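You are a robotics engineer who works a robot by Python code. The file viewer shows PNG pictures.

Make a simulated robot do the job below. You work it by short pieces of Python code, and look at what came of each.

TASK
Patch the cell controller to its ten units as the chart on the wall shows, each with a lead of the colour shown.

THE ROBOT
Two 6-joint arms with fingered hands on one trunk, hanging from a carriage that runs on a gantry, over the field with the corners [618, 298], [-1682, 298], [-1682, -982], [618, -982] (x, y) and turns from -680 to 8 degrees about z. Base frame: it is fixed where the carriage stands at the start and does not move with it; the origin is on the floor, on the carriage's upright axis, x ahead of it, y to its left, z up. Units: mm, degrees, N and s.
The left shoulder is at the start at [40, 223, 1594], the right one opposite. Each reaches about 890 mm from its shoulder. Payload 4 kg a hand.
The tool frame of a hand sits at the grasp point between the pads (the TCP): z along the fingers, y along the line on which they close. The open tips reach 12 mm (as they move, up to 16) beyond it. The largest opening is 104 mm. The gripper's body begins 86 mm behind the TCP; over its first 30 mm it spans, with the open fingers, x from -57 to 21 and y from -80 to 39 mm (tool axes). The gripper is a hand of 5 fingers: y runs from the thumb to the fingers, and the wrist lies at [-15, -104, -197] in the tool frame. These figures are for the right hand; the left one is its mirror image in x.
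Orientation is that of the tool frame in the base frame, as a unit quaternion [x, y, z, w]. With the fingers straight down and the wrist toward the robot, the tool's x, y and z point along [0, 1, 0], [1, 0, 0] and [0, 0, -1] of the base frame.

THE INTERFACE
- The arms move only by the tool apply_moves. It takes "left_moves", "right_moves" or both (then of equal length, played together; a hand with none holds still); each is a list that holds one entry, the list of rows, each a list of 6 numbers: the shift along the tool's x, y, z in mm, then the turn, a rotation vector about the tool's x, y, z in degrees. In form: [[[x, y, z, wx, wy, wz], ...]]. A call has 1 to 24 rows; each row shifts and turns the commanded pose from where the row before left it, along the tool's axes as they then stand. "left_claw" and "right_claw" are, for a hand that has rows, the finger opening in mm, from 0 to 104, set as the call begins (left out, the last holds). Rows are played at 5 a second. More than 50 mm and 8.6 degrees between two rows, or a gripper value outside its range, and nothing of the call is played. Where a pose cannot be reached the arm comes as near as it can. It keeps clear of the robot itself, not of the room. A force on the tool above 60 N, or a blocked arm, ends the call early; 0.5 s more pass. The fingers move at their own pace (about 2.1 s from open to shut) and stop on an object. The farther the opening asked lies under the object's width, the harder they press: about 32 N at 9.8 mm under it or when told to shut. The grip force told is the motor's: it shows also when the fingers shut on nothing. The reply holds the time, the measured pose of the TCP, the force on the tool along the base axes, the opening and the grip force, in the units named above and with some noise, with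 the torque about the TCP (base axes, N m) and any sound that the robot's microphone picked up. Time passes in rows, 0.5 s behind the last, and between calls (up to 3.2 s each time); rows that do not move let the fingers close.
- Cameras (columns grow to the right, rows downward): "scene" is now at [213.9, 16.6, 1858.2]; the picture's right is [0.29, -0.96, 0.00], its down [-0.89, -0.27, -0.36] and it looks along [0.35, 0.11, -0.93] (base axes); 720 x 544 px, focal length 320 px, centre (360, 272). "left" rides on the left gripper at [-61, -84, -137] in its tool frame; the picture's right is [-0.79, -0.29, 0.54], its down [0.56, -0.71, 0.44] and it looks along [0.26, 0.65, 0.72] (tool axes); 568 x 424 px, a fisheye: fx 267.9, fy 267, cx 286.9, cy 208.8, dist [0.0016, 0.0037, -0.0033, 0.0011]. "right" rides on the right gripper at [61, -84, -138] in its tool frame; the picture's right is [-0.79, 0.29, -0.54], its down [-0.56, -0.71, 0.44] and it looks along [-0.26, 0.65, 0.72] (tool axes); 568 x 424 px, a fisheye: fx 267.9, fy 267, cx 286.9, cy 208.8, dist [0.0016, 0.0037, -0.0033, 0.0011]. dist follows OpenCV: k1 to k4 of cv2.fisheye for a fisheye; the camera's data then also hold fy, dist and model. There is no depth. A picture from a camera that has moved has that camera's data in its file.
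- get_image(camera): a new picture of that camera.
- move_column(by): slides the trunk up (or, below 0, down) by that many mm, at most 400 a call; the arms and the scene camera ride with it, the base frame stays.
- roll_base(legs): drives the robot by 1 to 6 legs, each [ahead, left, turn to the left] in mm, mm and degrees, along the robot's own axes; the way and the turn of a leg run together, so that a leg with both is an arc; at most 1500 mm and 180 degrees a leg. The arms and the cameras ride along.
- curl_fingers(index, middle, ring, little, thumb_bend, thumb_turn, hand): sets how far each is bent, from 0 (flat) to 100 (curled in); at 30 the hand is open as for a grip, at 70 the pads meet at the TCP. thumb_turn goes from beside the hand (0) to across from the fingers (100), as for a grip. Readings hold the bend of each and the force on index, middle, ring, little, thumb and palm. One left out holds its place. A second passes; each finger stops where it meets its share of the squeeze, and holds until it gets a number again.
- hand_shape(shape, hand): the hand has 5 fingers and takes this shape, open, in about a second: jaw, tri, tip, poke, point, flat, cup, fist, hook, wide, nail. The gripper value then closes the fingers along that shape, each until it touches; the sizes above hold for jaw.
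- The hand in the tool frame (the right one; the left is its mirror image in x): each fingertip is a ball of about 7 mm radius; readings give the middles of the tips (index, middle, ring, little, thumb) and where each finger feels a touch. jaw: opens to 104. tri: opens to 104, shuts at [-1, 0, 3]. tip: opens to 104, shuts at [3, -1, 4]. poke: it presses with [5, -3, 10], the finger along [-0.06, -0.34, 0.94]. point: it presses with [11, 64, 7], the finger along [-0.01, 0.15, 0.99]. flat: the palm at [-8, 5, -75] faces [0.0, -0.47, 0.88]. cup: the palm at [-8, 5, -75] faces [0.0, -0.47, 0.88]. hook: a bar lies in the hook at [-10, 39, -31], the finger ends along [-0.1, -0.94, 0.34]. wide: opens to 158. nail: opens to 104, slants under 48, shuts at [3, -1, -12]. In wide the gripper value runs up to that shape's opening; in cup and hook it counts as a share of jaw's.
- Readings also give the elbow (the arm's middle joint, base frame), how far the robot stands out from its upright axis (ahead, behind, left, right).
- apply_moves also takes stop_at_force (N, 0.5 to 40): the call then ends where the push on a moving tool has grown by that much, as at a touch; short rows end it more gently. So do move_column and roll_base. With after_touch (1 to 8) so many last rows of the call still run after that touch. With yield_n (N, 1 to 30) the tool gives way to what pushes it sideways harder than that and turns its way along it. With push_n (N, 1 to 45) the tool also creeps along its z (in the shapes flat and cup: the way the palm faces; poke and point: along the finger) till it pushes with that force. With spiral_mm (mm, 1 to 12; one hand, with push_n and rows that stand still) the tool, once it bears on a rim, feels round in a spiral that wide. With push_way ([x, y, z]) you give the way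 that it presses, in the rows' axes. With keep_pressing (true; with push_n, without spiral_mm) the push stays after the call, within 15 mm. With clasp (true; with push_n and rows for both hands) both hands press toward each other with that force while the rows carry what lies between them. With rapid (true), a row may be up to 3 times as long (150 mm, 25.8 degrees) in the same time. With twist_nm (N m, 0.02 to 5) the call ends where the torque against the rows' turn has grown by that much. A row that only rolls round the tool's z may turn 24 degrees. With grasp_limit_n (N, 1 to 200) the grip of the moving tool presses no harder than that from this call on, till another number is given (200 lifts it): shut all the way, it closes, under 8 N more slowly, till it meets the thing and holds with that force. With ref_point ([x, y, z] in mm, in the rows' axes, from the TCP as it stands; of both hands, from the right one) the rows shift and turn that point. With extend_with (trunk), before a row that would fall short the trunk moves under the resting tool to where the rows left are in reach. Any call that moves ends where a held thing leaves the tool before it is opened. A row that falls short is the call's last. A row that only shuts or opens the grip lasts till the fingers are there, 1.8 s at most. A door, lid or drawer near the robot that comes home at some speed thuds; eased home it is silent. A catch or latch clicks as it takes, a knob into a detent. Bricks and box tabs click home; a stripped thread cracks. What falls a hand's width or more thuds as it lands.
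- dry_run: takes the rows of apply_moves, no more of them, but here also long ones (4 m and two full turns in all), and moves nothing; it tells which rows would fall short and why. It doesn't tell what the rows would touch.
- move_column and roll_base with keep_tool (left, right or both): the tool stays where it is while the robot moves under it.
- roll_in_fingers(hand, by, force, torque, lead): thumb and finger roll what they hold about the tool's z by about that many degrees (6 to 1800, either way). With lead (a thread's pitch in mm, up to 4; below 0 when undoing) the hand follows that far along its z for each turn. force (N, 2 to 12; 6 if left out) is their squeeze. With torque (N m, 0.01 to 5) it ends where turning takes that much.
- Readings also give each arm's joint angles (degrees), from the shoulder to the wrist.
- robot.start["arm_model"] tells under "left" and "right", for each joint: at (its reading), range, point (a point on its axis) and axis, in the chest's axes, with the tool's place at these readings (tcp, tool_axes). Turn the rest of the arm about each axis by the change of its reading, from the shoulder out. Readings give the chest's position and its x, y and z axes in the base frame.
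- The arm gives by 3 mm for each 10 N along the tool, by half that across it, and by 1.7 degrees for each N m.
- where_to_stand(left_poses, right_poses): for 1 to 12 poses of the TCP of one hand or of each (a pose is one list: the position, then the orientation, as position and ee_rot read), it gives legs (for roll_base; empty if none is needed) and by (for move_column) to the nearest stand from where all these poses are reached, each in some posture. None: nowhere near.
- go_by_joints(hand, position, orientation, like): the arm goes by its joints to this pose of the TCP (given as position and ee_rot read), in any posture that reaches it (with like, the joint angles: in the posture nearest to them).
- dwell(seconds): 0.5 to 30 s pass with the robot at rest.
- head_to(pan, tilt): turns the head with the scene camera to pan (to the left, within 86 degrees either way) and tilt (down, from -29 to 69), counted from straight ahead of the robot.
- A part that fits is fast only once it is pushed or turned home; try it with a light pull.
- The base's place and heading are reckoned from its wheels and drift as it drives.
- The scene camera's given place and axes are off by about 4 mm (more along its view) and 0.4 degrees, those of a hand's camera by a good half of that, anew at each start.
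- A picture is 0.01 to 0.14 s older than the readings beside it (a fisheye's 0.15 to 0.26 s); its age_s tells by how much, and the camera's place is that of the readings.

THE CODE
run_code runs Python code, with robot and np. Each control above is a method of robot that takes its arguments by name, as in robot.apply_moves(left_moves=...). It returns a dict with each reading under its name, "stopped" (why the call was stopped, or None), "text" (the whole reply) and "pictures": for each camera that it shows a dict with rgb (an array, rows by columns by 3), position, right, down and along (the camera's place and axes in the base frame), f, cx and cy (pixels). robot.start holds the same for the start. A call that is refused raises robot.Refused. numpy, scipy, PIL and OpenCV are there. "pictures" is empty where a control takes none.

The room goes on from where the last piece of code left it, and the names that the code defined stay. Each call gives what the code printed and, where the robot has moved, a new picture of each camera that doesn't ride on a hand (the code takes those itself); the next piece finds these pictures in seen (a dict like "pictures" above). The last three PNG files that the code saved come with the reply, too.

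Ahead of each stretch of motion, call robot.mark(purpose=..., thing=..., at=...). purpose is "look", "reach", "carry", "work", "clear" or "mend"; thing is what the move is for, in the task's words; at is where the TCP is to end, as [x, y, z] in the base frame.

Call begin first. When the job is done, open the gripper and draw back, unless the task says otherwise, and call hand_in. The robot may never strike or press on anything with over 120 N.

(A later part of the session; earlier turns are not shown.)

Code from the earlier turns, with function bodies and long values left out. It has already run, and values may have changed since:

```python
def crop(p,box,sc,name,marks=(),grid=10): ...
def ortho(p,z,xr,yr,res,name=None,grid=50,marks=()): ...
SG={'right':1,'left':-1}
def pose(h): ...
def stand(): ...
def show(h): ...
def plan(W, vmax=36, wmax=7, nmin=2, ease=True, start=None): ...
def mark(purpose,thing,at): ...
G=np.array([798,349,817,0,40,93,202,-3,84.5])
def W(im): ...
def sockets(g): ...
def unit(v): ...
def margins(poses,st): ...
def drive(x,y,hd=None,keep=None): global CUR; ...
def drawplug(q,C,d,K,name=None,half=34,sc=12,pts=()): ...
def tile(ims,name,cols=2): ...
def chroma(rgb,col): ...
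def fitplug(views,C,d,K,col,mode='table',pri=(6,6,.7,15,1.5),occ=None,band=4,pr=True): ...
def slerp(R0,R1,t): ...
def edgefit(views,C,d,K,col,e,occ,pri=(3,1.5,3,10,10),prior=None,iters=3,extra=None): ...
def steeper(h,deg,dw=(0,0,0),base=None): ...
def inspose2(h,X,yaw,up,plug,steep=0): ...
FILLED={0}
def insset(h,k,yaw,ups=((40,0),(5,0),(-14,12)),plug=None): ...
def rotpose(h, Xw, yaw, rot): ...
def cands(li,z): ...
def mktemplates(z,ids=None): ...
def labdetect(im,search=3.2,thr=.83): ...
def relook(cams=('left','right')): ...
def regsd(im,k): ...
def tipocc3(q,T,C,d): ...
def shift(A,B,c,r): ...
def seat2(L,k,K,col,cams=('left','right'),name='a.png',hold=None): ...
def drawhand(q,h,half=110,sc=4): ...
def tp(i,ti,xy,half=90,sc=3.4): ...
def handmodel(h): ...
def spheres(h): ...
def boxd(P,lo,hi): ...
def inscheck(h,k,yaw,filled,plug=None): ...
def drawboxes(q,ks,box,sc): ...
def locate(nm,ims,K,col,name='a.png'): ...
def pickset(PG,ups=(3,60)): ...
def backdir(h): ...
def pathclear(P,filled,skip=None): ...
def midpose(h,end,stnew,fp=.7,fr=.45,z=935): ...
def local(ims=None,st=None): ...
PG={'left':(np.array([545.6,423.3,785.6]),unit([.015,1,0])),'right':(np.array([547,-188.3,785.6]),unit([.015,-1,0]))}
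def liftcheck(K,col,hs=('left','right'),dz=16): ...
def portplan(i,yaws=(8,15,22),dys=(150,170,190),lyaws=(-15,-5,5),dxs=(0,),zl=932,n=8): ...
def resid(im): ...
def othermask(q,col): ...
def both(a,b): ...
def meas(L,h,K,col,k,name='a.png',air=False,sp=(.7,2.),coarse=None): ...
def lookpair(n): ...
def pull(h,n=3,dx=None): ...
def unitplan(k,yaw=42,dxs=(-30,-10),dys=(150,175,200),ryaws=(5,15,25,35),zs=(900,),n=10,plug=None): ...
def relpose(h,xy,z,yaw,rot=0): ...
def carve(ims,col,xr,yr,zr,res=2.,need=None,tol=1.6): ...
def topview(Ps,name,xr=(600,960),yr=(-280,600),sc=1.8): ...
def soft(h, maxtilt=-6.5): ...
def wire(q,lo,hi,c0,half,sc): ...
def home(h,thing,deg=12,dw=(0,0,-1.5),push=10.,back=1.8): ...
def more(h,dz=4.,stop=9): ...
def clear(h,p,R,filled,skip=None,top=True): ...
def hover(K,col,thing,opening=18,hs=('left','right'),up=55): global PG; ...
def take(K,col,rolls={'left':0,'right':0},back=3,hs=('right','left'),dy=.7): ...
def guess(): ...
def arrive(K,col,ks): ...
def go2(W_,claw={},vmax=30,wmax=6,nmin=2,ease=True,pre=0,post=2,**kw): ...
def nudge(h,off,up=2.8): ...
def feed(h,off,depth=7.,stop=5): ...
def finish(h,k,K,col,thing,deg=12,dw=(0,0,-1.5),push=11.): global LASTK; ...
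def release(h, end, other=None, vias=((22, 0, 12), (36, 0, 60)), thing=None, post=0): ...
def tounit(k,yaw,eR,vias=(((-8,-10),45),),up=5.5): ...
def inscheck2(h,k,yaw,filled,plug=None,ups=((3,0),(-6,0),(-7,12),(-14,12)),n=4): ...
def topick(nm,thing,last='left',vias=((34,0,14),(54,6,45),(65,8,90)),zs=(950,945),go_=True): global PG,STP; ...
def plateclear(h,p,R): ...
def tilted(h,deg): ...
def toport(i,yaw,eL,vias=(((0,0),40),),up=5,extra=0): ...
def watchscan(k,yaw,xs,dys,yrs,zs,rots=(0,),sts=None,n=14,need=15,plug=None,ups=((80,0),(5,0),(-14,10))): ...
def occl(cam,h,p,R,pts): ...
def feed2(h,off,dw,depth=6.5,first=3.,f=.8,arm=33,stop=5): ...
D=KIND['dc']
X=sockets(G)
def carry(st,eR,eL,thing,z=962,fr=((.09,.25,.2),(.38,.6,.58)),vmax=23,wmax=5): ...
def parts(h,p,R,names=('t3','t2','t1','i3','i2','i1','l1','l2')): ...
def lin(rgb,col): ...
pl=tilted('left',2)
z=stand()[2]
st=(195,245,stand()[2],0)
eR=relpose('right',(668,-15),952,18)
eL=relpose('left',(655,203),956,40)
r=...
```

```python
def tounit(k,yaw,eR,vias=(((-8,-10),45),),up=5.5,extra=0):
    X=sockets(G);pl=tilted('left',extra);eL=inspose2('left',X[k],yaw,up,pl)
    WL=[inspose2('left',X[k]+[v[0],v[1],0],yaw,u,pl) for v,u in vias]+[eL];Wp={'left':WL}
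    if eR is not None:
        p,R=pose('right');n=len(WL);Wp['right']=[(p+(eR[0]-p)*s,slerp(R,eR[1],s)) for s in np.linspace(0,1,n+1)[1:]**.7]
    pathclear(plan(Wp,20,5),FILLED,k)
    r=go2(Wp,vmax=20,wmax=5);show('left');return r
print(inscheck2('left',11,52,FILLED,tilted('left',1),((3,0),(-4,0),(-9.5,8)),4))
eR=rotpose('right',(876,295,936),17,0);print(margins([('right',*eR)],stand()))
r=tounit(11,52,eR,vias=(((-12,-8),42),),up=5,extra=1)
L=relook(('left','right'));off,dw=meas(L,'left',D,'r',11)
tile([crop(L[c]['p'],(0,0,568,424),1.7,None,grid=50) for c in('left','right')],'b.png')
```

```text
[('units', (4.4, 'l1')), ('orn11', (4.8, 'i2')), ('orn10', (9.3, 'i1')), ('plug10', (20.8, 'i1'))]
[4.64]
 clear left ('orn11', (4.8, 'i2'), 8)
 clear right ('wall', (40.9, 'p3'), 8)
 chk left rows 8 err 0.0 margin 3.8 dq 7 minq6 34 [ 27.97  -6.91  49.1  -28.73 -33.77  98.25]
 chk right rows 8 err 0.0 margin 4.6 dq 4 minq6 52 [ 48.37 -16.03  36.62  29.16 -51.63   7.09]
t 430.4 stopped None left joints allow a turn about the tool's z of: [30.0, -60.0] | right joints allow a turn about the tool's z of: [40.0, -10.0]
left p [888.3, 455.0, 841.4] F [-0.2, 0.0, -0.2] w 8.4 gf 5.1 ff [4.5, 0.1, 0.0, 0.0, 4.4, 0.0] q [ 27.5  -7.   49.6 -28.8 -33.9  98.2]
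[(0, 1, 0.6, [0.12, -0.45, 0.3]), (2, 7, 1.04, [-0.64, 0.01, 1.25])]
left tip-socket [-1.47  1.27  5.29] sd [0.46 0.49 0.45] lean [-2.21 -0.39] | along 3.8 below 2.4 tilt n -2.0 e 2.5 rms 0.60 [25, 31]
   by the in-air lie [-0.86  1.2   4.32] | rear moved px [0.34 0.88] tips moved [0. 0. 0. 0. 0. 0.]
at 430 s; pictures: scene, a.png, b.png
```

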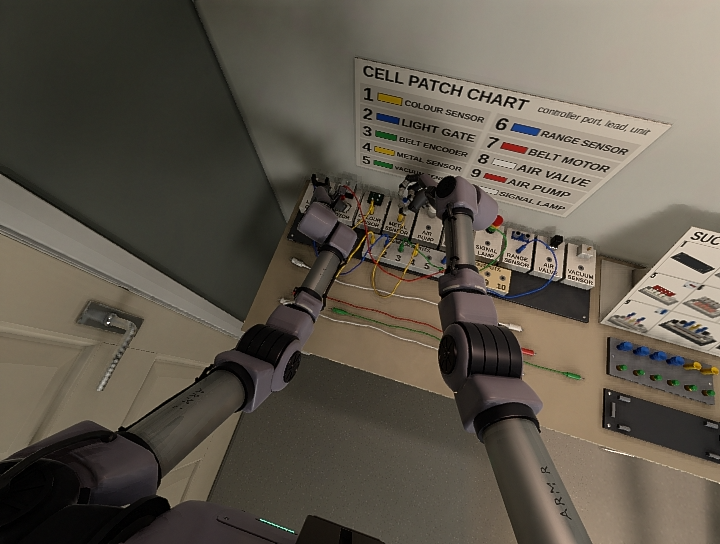

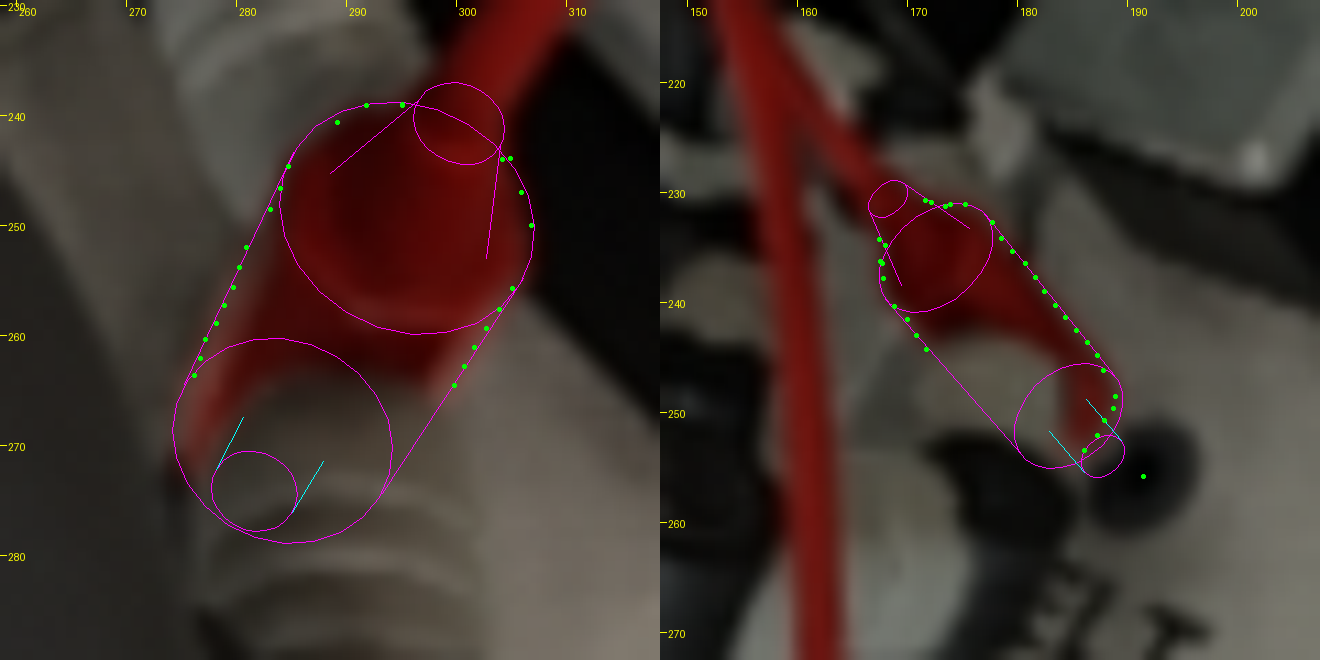

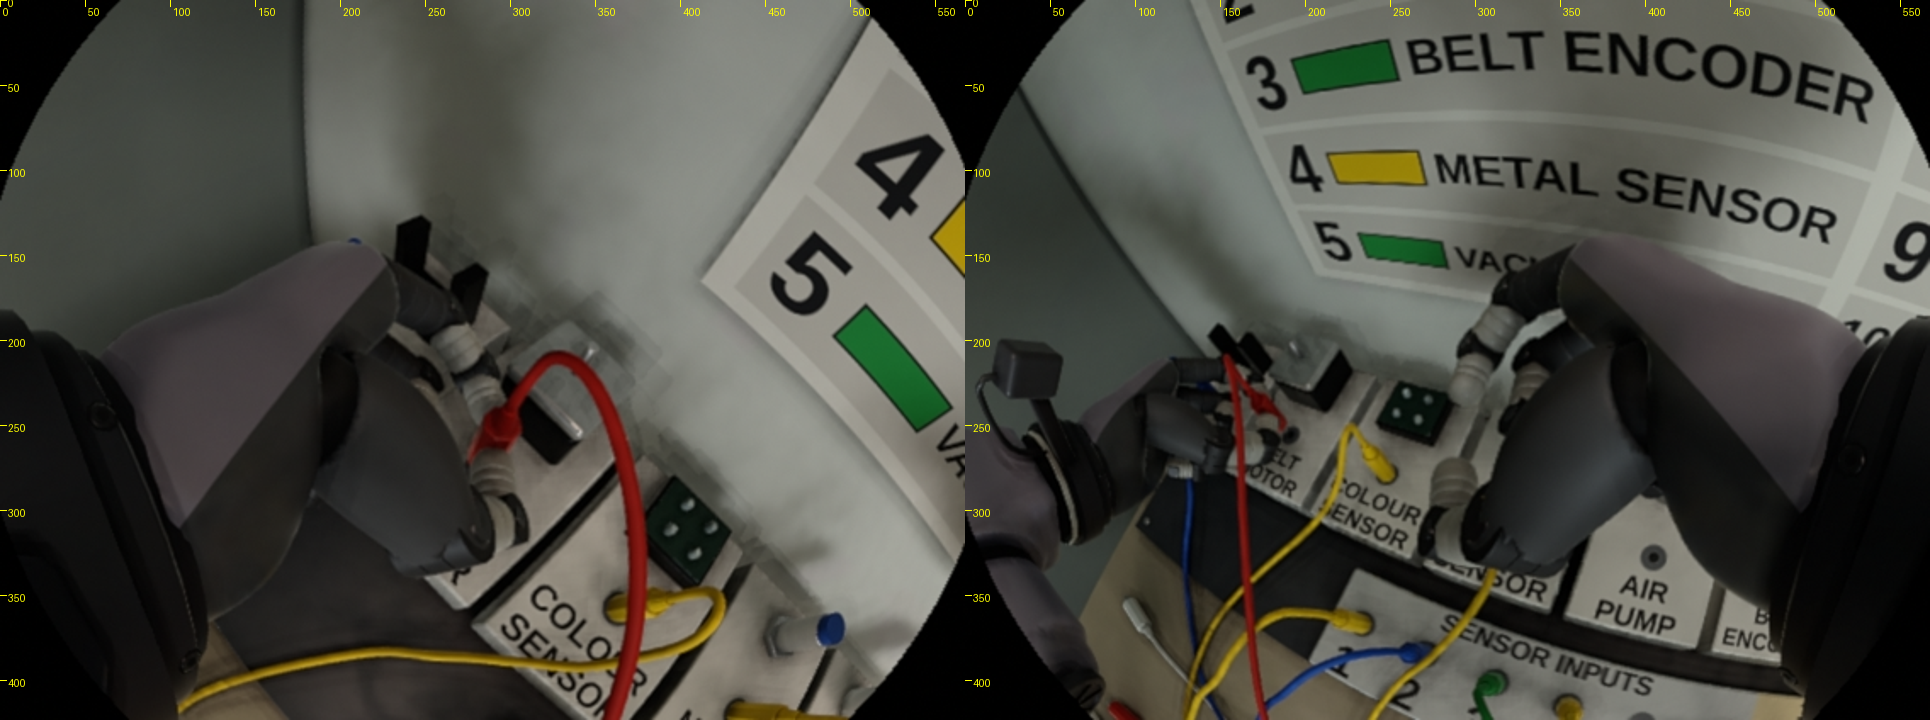

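```python
nudge('left',np.array([-1.25,1.25,4.9]),2.2)
L=relook(('left','right'));off,dw=meas(L,'left',D,'r',11)
```

```text
t 431.1 stopped None left joints allow a turn about the tool's z of: [30.0, -60.0]
left p [889.7, 454.6, 840.2] F [0.3, -0.8, -0.5] w 8.5 gf 5.3 ff [4.5, 0.0, 0.0, 0.0, 4.4, 0.0] q [ 28.   -7.   48.3 -29.5 -33.2  99. ]
[(0, 1, 0.97, [-0.74, -0.05, 0.13]), (1, 7, 0.42, [-0.31, 0.4, 1.0])]
left tip-socket [0.81 0.13 3.48] sd [0.44 0.49 0.47] lean [-0.49  0.71] | along 4.2 below 2.6 tilt n -1.3 e 4.5 rms 0.60 [25, 31]
   by the in-air lie [ 0.65 -0.16  3.29] | rear moved px [0.48 0.77] tips moved [0. 0. 0. 0. 0. 0.]
at 431 s; pictures: scene, a.png
```

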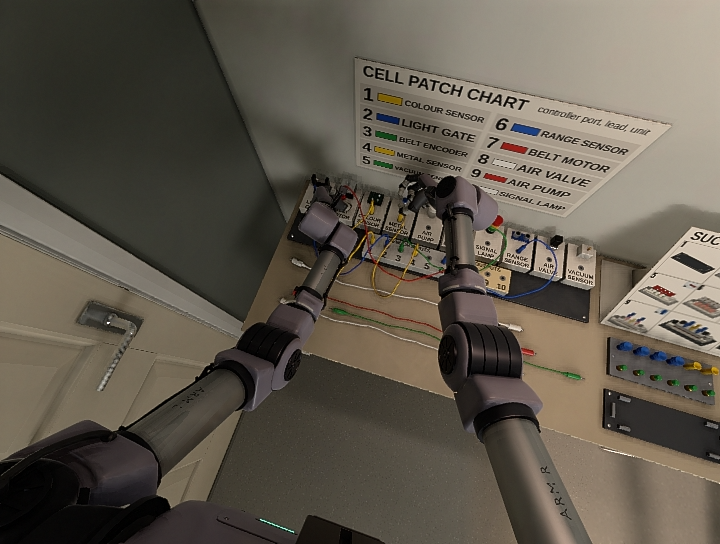

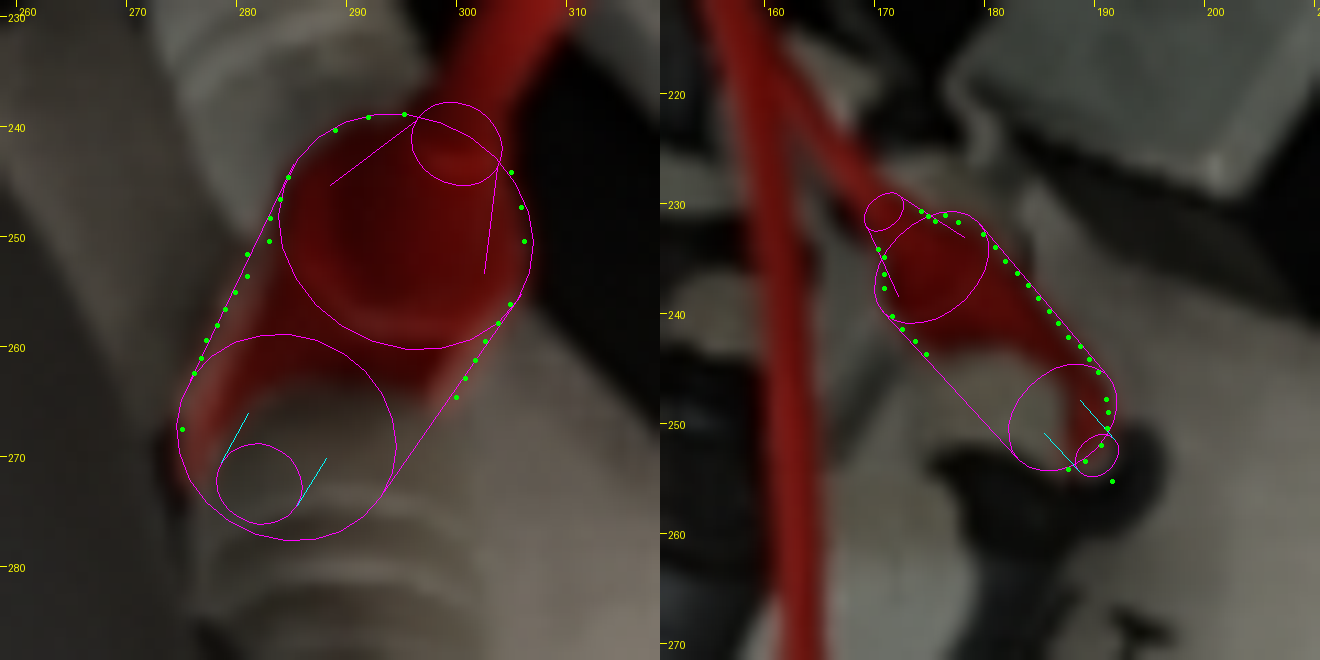

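```python
mark('work','red plug into the belt motor',pose('left')[0]+[0,0,-13])
r=feed('left',np.array([.6,.1,3.4]),depth=5.2)
L=relook();off,dw=meas(L,'left',D,'r',11,sp=(1.5,4))
```

```text
t 433.0 stopped None left joints allow a turn about the tool's z of: [70.0, -60.0]
left p [889.5, 455.1, 834.3] F [0.4, 0.2, 3.2] w 8.4 gf 12.1 ff [8.3, 0.1, 0.0, 0.1, 8.0, 0.1] q [ 28.3  -6.8  46.3 -30.6 -31.5 100.5]
went 5.9 of 8.6
[(0, 1, 0.9, [-0.52, -0.34, 0.32]), (1, 7, 0.4, [-0.28, 0.38, 0.91])]
left tip-socket [-0.26 -0.19 -2.81] sd [0.53 0.67 0.69] lean [-2.06 -2.24] | along 4.2 below 2.6 tilt n -0.7 e 1.1 rms 0.71 [25, 30]
   by the in-air lie [ 0.52  0.57 -3.84] | rear moved px [-0.22 -0.55] tips moved [ 0.   0.   0.  -0.7  0.8 -1.3]
at 433 s; pictures: scene, a.png
```

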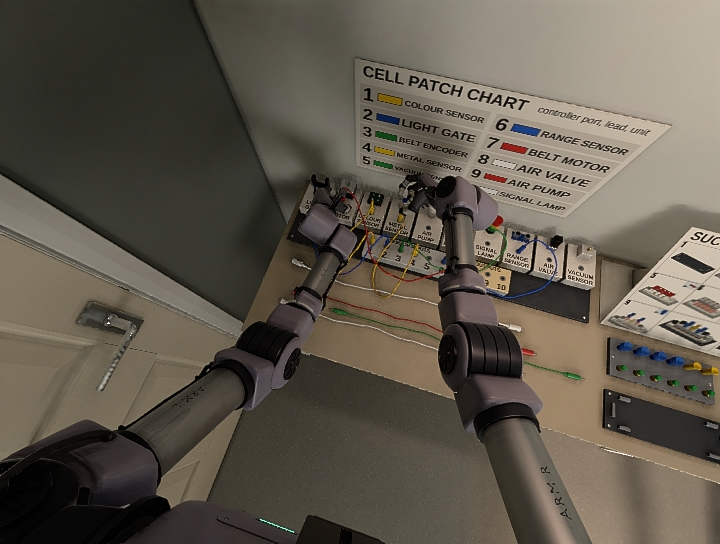

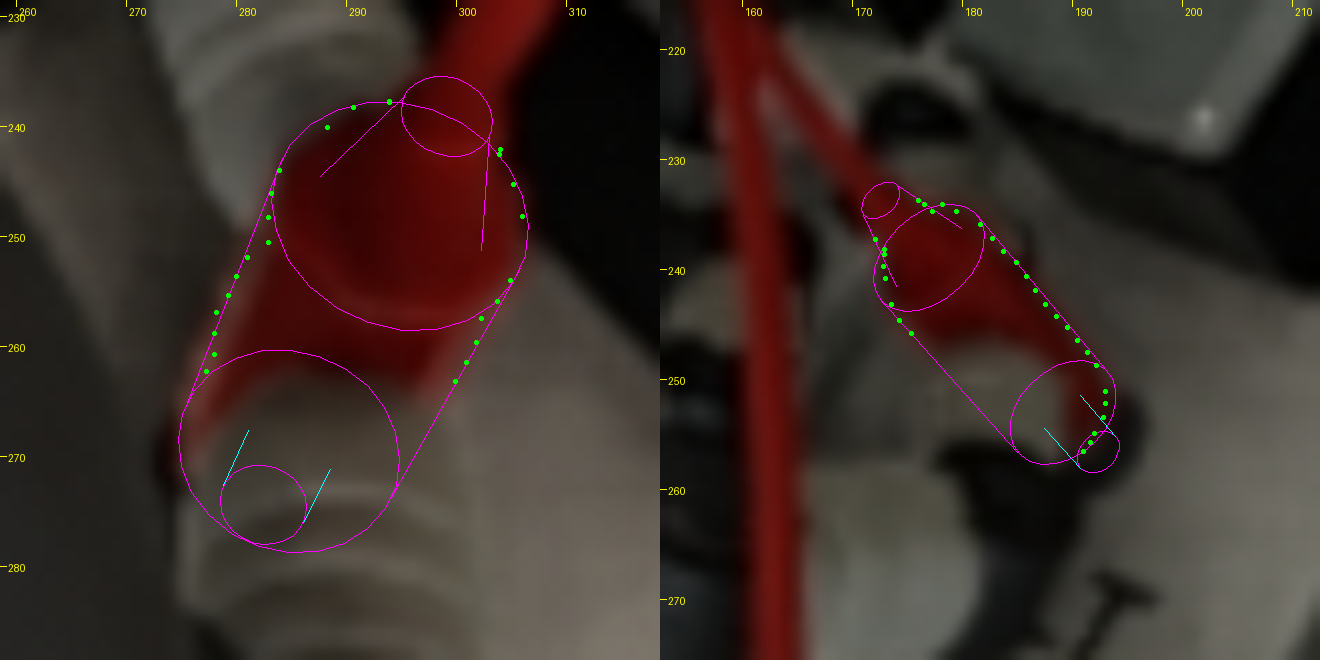

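```python
p,R=steeper('left',6,(-.3,-.4,-1.2));print(clear('left',p+[0,0,-5.5],R,FILLED)[:3])
sn,L=finish('left',11,D,'r','red plug into the belt motor',6,(-.3,-.4,-1.2),10.5)
print(sn,FILLED)
```

```text
[('orn11', (4.0, 'i2')), ('units', (4.2, 'l1')), ('orn10', (8.6, 'i1'))]
 chk left rows 2 err 0.0 margin 7.4 dq 3 minq6 34 [ 30.68  -7.62  44.17 -32.93 -36.98  98.97]
t 433.8 stopped None left joints allow a turn about the tool's z of: [30.0, -50.0]
left p [889.3, 455.9, 832.4] F [2.4, 0.3, 3.4] w 7.6 gf 20.2 ff [17.6, 0.1, 0.1, 0.0, 16.8, 0.0] q [ 30.5  -7.6  44.2 -33.2 -36.6  99.5]
t 435.7 stopped None left joints allow a turn about the tool's z of: [30.0, -40.0]
left p [890.1, 454.1, 824.1] F [1.7, 0.4, 7.1] w 8.1 gf 20.3 ff [18.1, 0.0, 0.1, 0.0, 17.3, 0.0] q [ 31.   -7.5  41.3 -35.  -34.6 101.7]
went 8.3 no snap
t 436.9 stopped None left joints allow a turn about the tool's z of: [30.0, -40.0] | heard: snap
left p [890.2, 452.8, 821.2] F [-1.7, 0.2, 11.8] w 8.6 gf 19.8 ff [19.0, 0.0, 0.0, 0.1, 20.8, 0.1] q [ 31.5  -7.5  40.1 -35.8 -34.  102.6]
t 438.2 stopped None left joints allow a turn about the tool's z of: [30.0, -40.0]
left p [887.5, 452.7, 825.5] F [0.8, 0.2, -3.3] w 4.5 gf 12.9 ff [12.5, 0.1, 0.1, 0.0, 11.9, 0.0] q [ 31.   -7.6  42.  -34.3 -35.6 100.8]
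pull: rose 4.3 mean [1.59, 0.87, -4.41]
[(0, 0, 0.0, [0.0, 0.0, 0.0]), (1, 6, 0.51, [-0.17, 0.32, 0.79])]
front face - socket [ 0.02 -0.18  0.35] lean [2.98 2.08] rms 0.90 [27, 30]
True {0, 1, 2, 3, 5, 6, 10, 11, 12, 13, 15, 17}
at 438 s; pictures: scene, a.png
```

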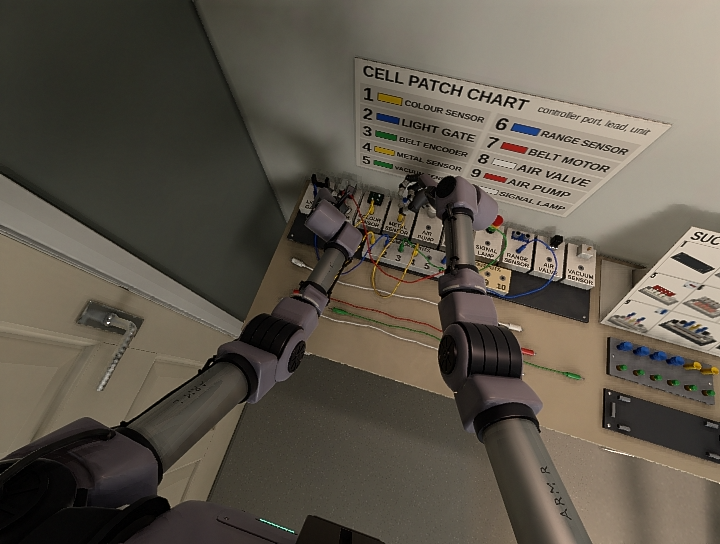

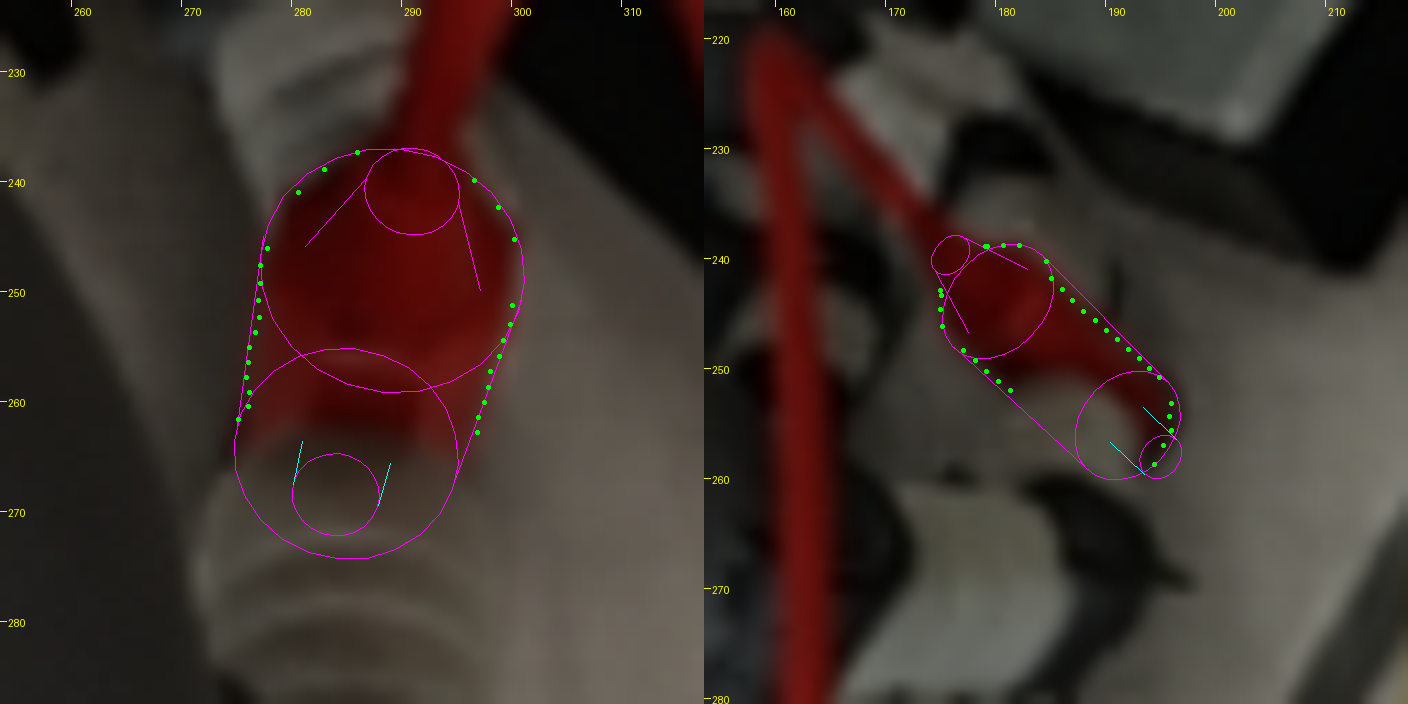

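```python
topick('W1','red plug in the belt motor',go_=False)
p,R=pose('left');b=backdir('left');u=np.cross([0,0,1.],b)*SG['left'];print(b,u)
for v in((16,0,6),(25,0,14),(34,0,14),(30,-6,25),(54,6,45),(45,-8,50)): print(v,clear('left',p+v[0]*b+v[1]*u+[0,0,v[2]],R,FILLED,11)[:3])
```

```text
pick stand [ 151.  228. 1355.    0.] [4.69 2.61 4.48 2.36]
left 0.8 0.4 [763.64 542.95 950.  ] 3.5542033418359837 ('plug10', (138.8, 'i2'))
right 0.8 0.55 [755.54   5.08 945.  ] 2.4634551903750648 ('plug6', (124.3, 'i2'))
[-0.76  0.64  0.  ] [ 0.64  0.76 -0.  ]
(16, 0, 6) [('units', (11.5, 'l1')), ('plug10', (13.8, 'i1')), ('orn10', (14.9, 'i1'))]
(25, 0, 14) [('plug10', (11.3, 'i1')), ('units', (21.5, 'r1')), ('orn10', (22.3, 'i1'))]
(34, 0, 14) [('plug10', (8.4, 'i1')), ('units', (22.5, 'r1')), ('orn10', (28.8, 'i1'))]
(30, -6, 25) [('plug10', (20.6, 'i1')), ('units', (33.4, 'r1')), ('orn10', (34.0, 'i1'))]
(54, 6, 45) [('plug10', (29.3, 'i2')), ('orn10', (48.5, 'i2')), ('units', (54.0, 't3'))]
(45, -8, 50) [('plug10', (41.3, 'i1')), ('orn11', (54.7, 'i2')), ('orn10', (55.2, 'i2'))]
at 438 s; pictures: none, as the robot has not moved
```

```python
r=topick('W1','red plug in the belt motor',vias=((20,-1,9),(36,-5,40),(50,-2,92)))
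show('left');show('right')
if not r['stopped']:
    L=hover(D,'w','white lead for port 8',opening=20)
    crop(L['scene']['p'],(240,140,580,360),5,'c.png',grid=20)
```

```text
pick stand [ 151.  228. 1355.    0.] [4.69 2.61 4.48 2.36]
left 0.8 0.4 [763.64 542.95 950.  ] 3.5542033418359837 ('plug10', (138.8, 'i2'))
right 0.8 0.55 [755.54   5.08 945.  ] 2.4634551903750648 ('plug6', (124.3, 'i2'))
 clear left ('units', (5.5, 'l1'), 1)
 clear right ('wall', (43.2, 'i1'), 1)
 chk left rows 15 err 0.0 margin 3.6 dq 6 minq6 37 [ 14.7   -7.45  93.83 -33.4  -71.04  45.55]
 chk right rows 15 err 0.0 margin 2.3 dq 8 minq6 54 [ 17.08  -9.09  97.1  -15.49 -77.88  -0.48]
t 442.7 stopped None left joints allow a turn about the tool's z of: [160.0, -90.0] | right joints allow a turn about the tool's z of: [0.0, -100.0]
left p [764.8, 546.8, 950.8] F [0.0, 0.1, 0.4] w 23.6 gf 0.0 ff [0.0, 0.0, 0.0, 0.0, 0.0, 0.0] q [ 15.   -6.9  93.6 -32.9 -71.2  45.4]
right p [754.8, 3.2, 946.2] F [-0.4, 0.0, 0.3] w 23.1 gf 0.1 ff [0.0, 0.1, 0.0, 0.0, 0.0, 0.0] q [ 17.3  -9.1  97.1 -15.6 -78.3  -0.7]
t 444.2 stopped None 
stand [ 153.1   225.2  1355.1     0.11]
[(5, 0, 0.17, [0.0, 0.01, 0.03])]
 chk left rows 12 err 0.0 margin 1.6 dq 5 minq6 48 [  8.44  -8.26  66.3  -74.9  -47.56  33.27]
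 chk right rows 12 err 0.0 margin 0.5 dq 8 minq6 48 [  6.84  -8.88  68.15 -75.35 -47.97  33.1 ]
t 447.3 stopped None left joints allow a turn about the tool's z of: [140.0, -70.0] | right joints allow a turn about the tool's z of: [70.0, -140.0]
[(0, 0, 0.0, [0.0, 0.0, 0.0]), (0, 0, 0.0, [0.0, 0.0, 0.0]), (6, 0, 0.16, [-0.01, 0.01, 0.02])]
plug [689.39 531.58 787.54] [ 0.18  0.98 -0.02] rms 0.86 [38]
plug [681.3  -77.01 786.23] [ 0.01 -1.   -0.  ] rms 0.89 [35]
at 447 s; pictures: scene, a.png, b.png, c.png
```

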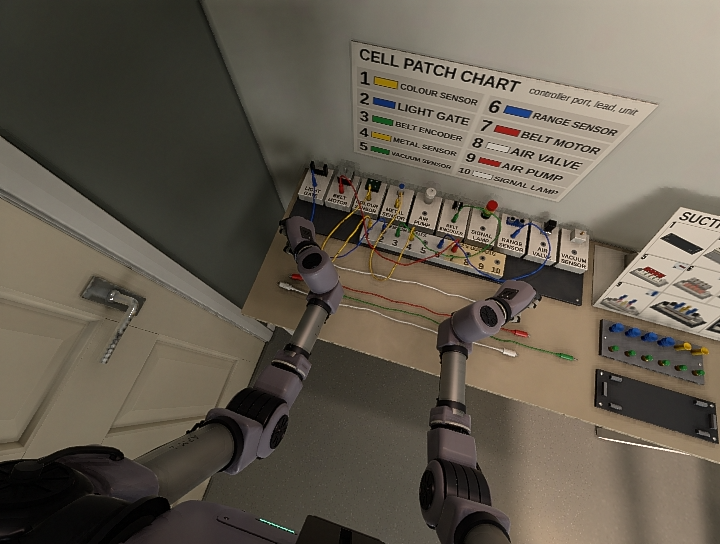

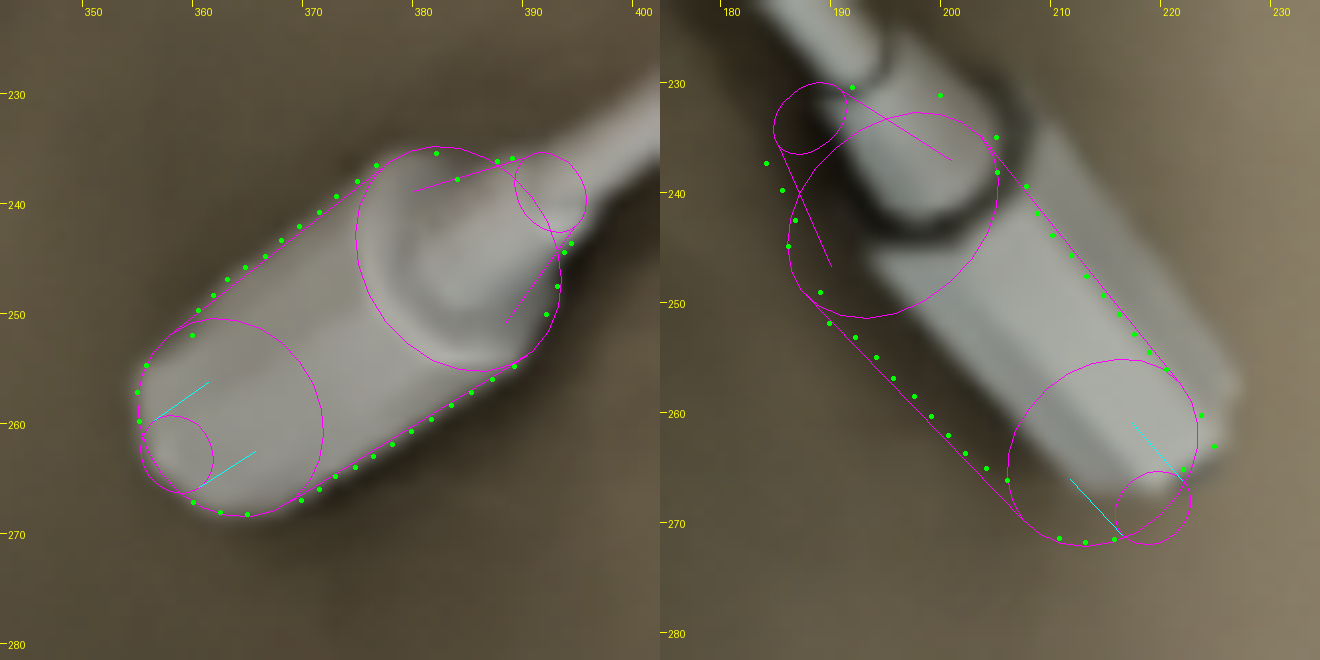

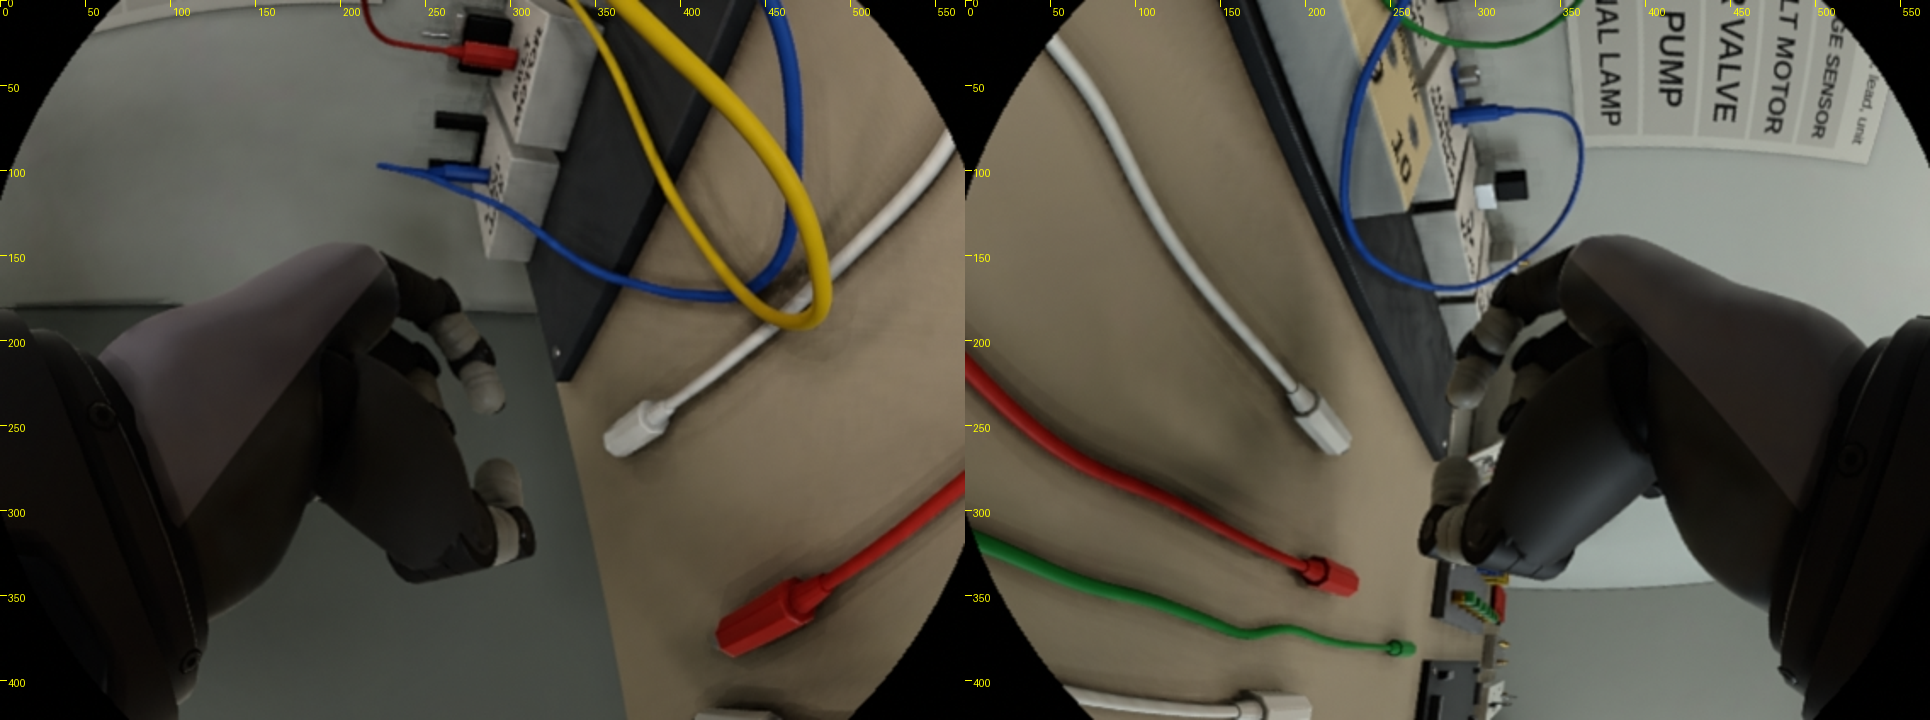

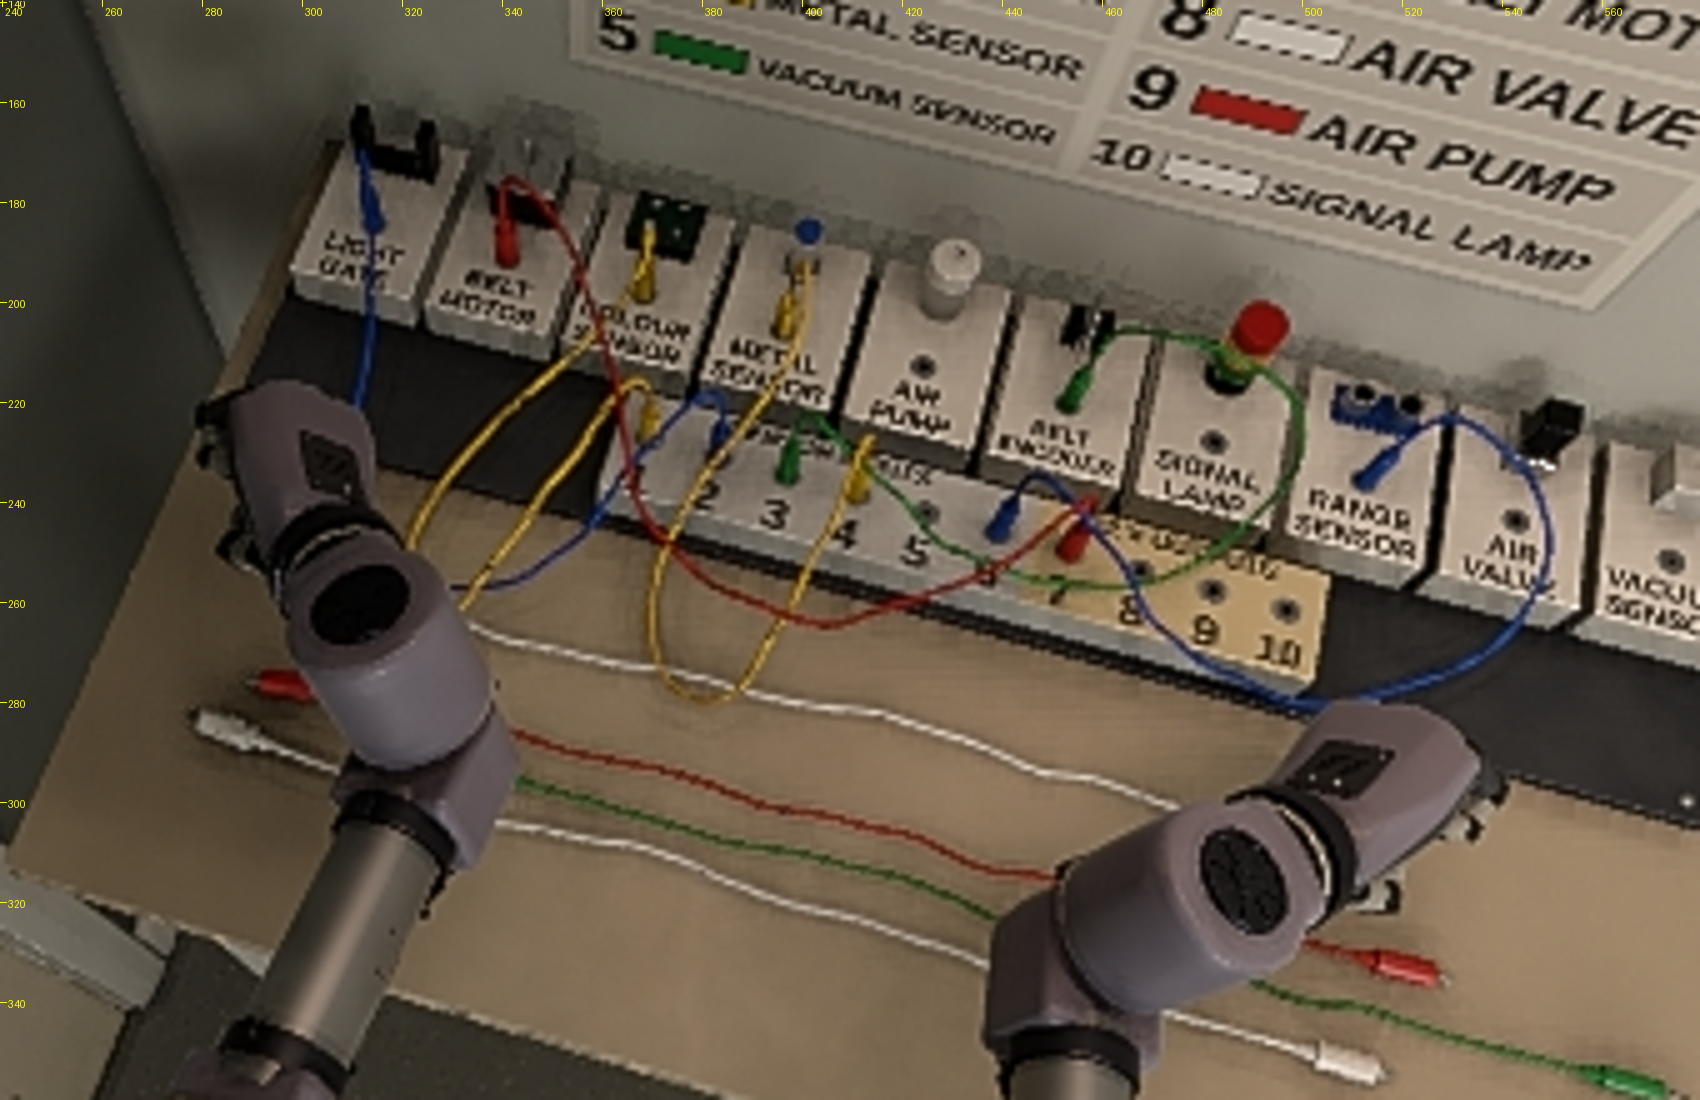

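```python
_chroma0=chroma
def chroma(rgb,col):
    if col!='w': return _chroma0(rgb,col)
    a=rgb.astype(np.float32);R,Gc,B=a[...,0],a[...,1],a[...,2]
    return np.clip(((B-.72*R)/(R+Gc+B+25)+.015)/.075,0,1)
_lin0=lin
def lin(rgb,col):
    if col!='w': return _lin0(rgb,col)
    a=rgb.astype(np.float32);return (a[...,2]-.6*a[...,0])*1.8
def ontable(ims,C,d,K,col,name=None,z=None,pri=(5,5,.6,12,1.2)):
    z=z or 780.3+K['rb']-.2
    vs=[W(i) for i in ims];C=np.array([C[0],C[1],z]);d=unit([d[0],d[1],0])
    C,d=fitplug(vs,C,d,K,col,pri=pri,pr=False)
    C[2]=z;d=unit([d[0],d[1],0]);e=np.cross([0,0,1.],d)
    C,d,E,sd,rms=edgefit(vs,C,d,K,'W' if col=='w' else col,e,[None]*len(vs),pri=(3,3,.6,8,1.2),iters=4)
    print('plug',C,d,'rms %.2f'%rms,[len(x) for x in E])
    return C,unit([d[0],d[1],0]),[drawplug(v,C,d,K,half=30 if v.get('model') else 16,sc=11 if v.get('model') else 20,pts=p) for v,p in zip(vs,E)]
_lin1=lin
def lin(rgb,col): return _lin1(rgb,'w' if col=='W' else col)
I=[]
for h in('left','right'):
    C,d,im_=ontable([L[h]],*PG[h],D,'w');PG[h]=(C,d);I+=im_
tile(I,'a.png')
ortho(W(L['left']),783,(600,760),(360,580),.25,'b.png',grid=20)
ortho(W(L['right']),785,(590,760),(-160,20),.25,'c.png',grid=20)
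```

```text
plug [689.4  531.68 787.6 ] [ 0.19  0.98 -0.02] rms 0.77 [40]
plug [685.79 -78.61 786.99] [ 0.01 -1.    0.  ] rms 0.82 [41]
at 447 s; pictures: a.png, b.png, c.png
```

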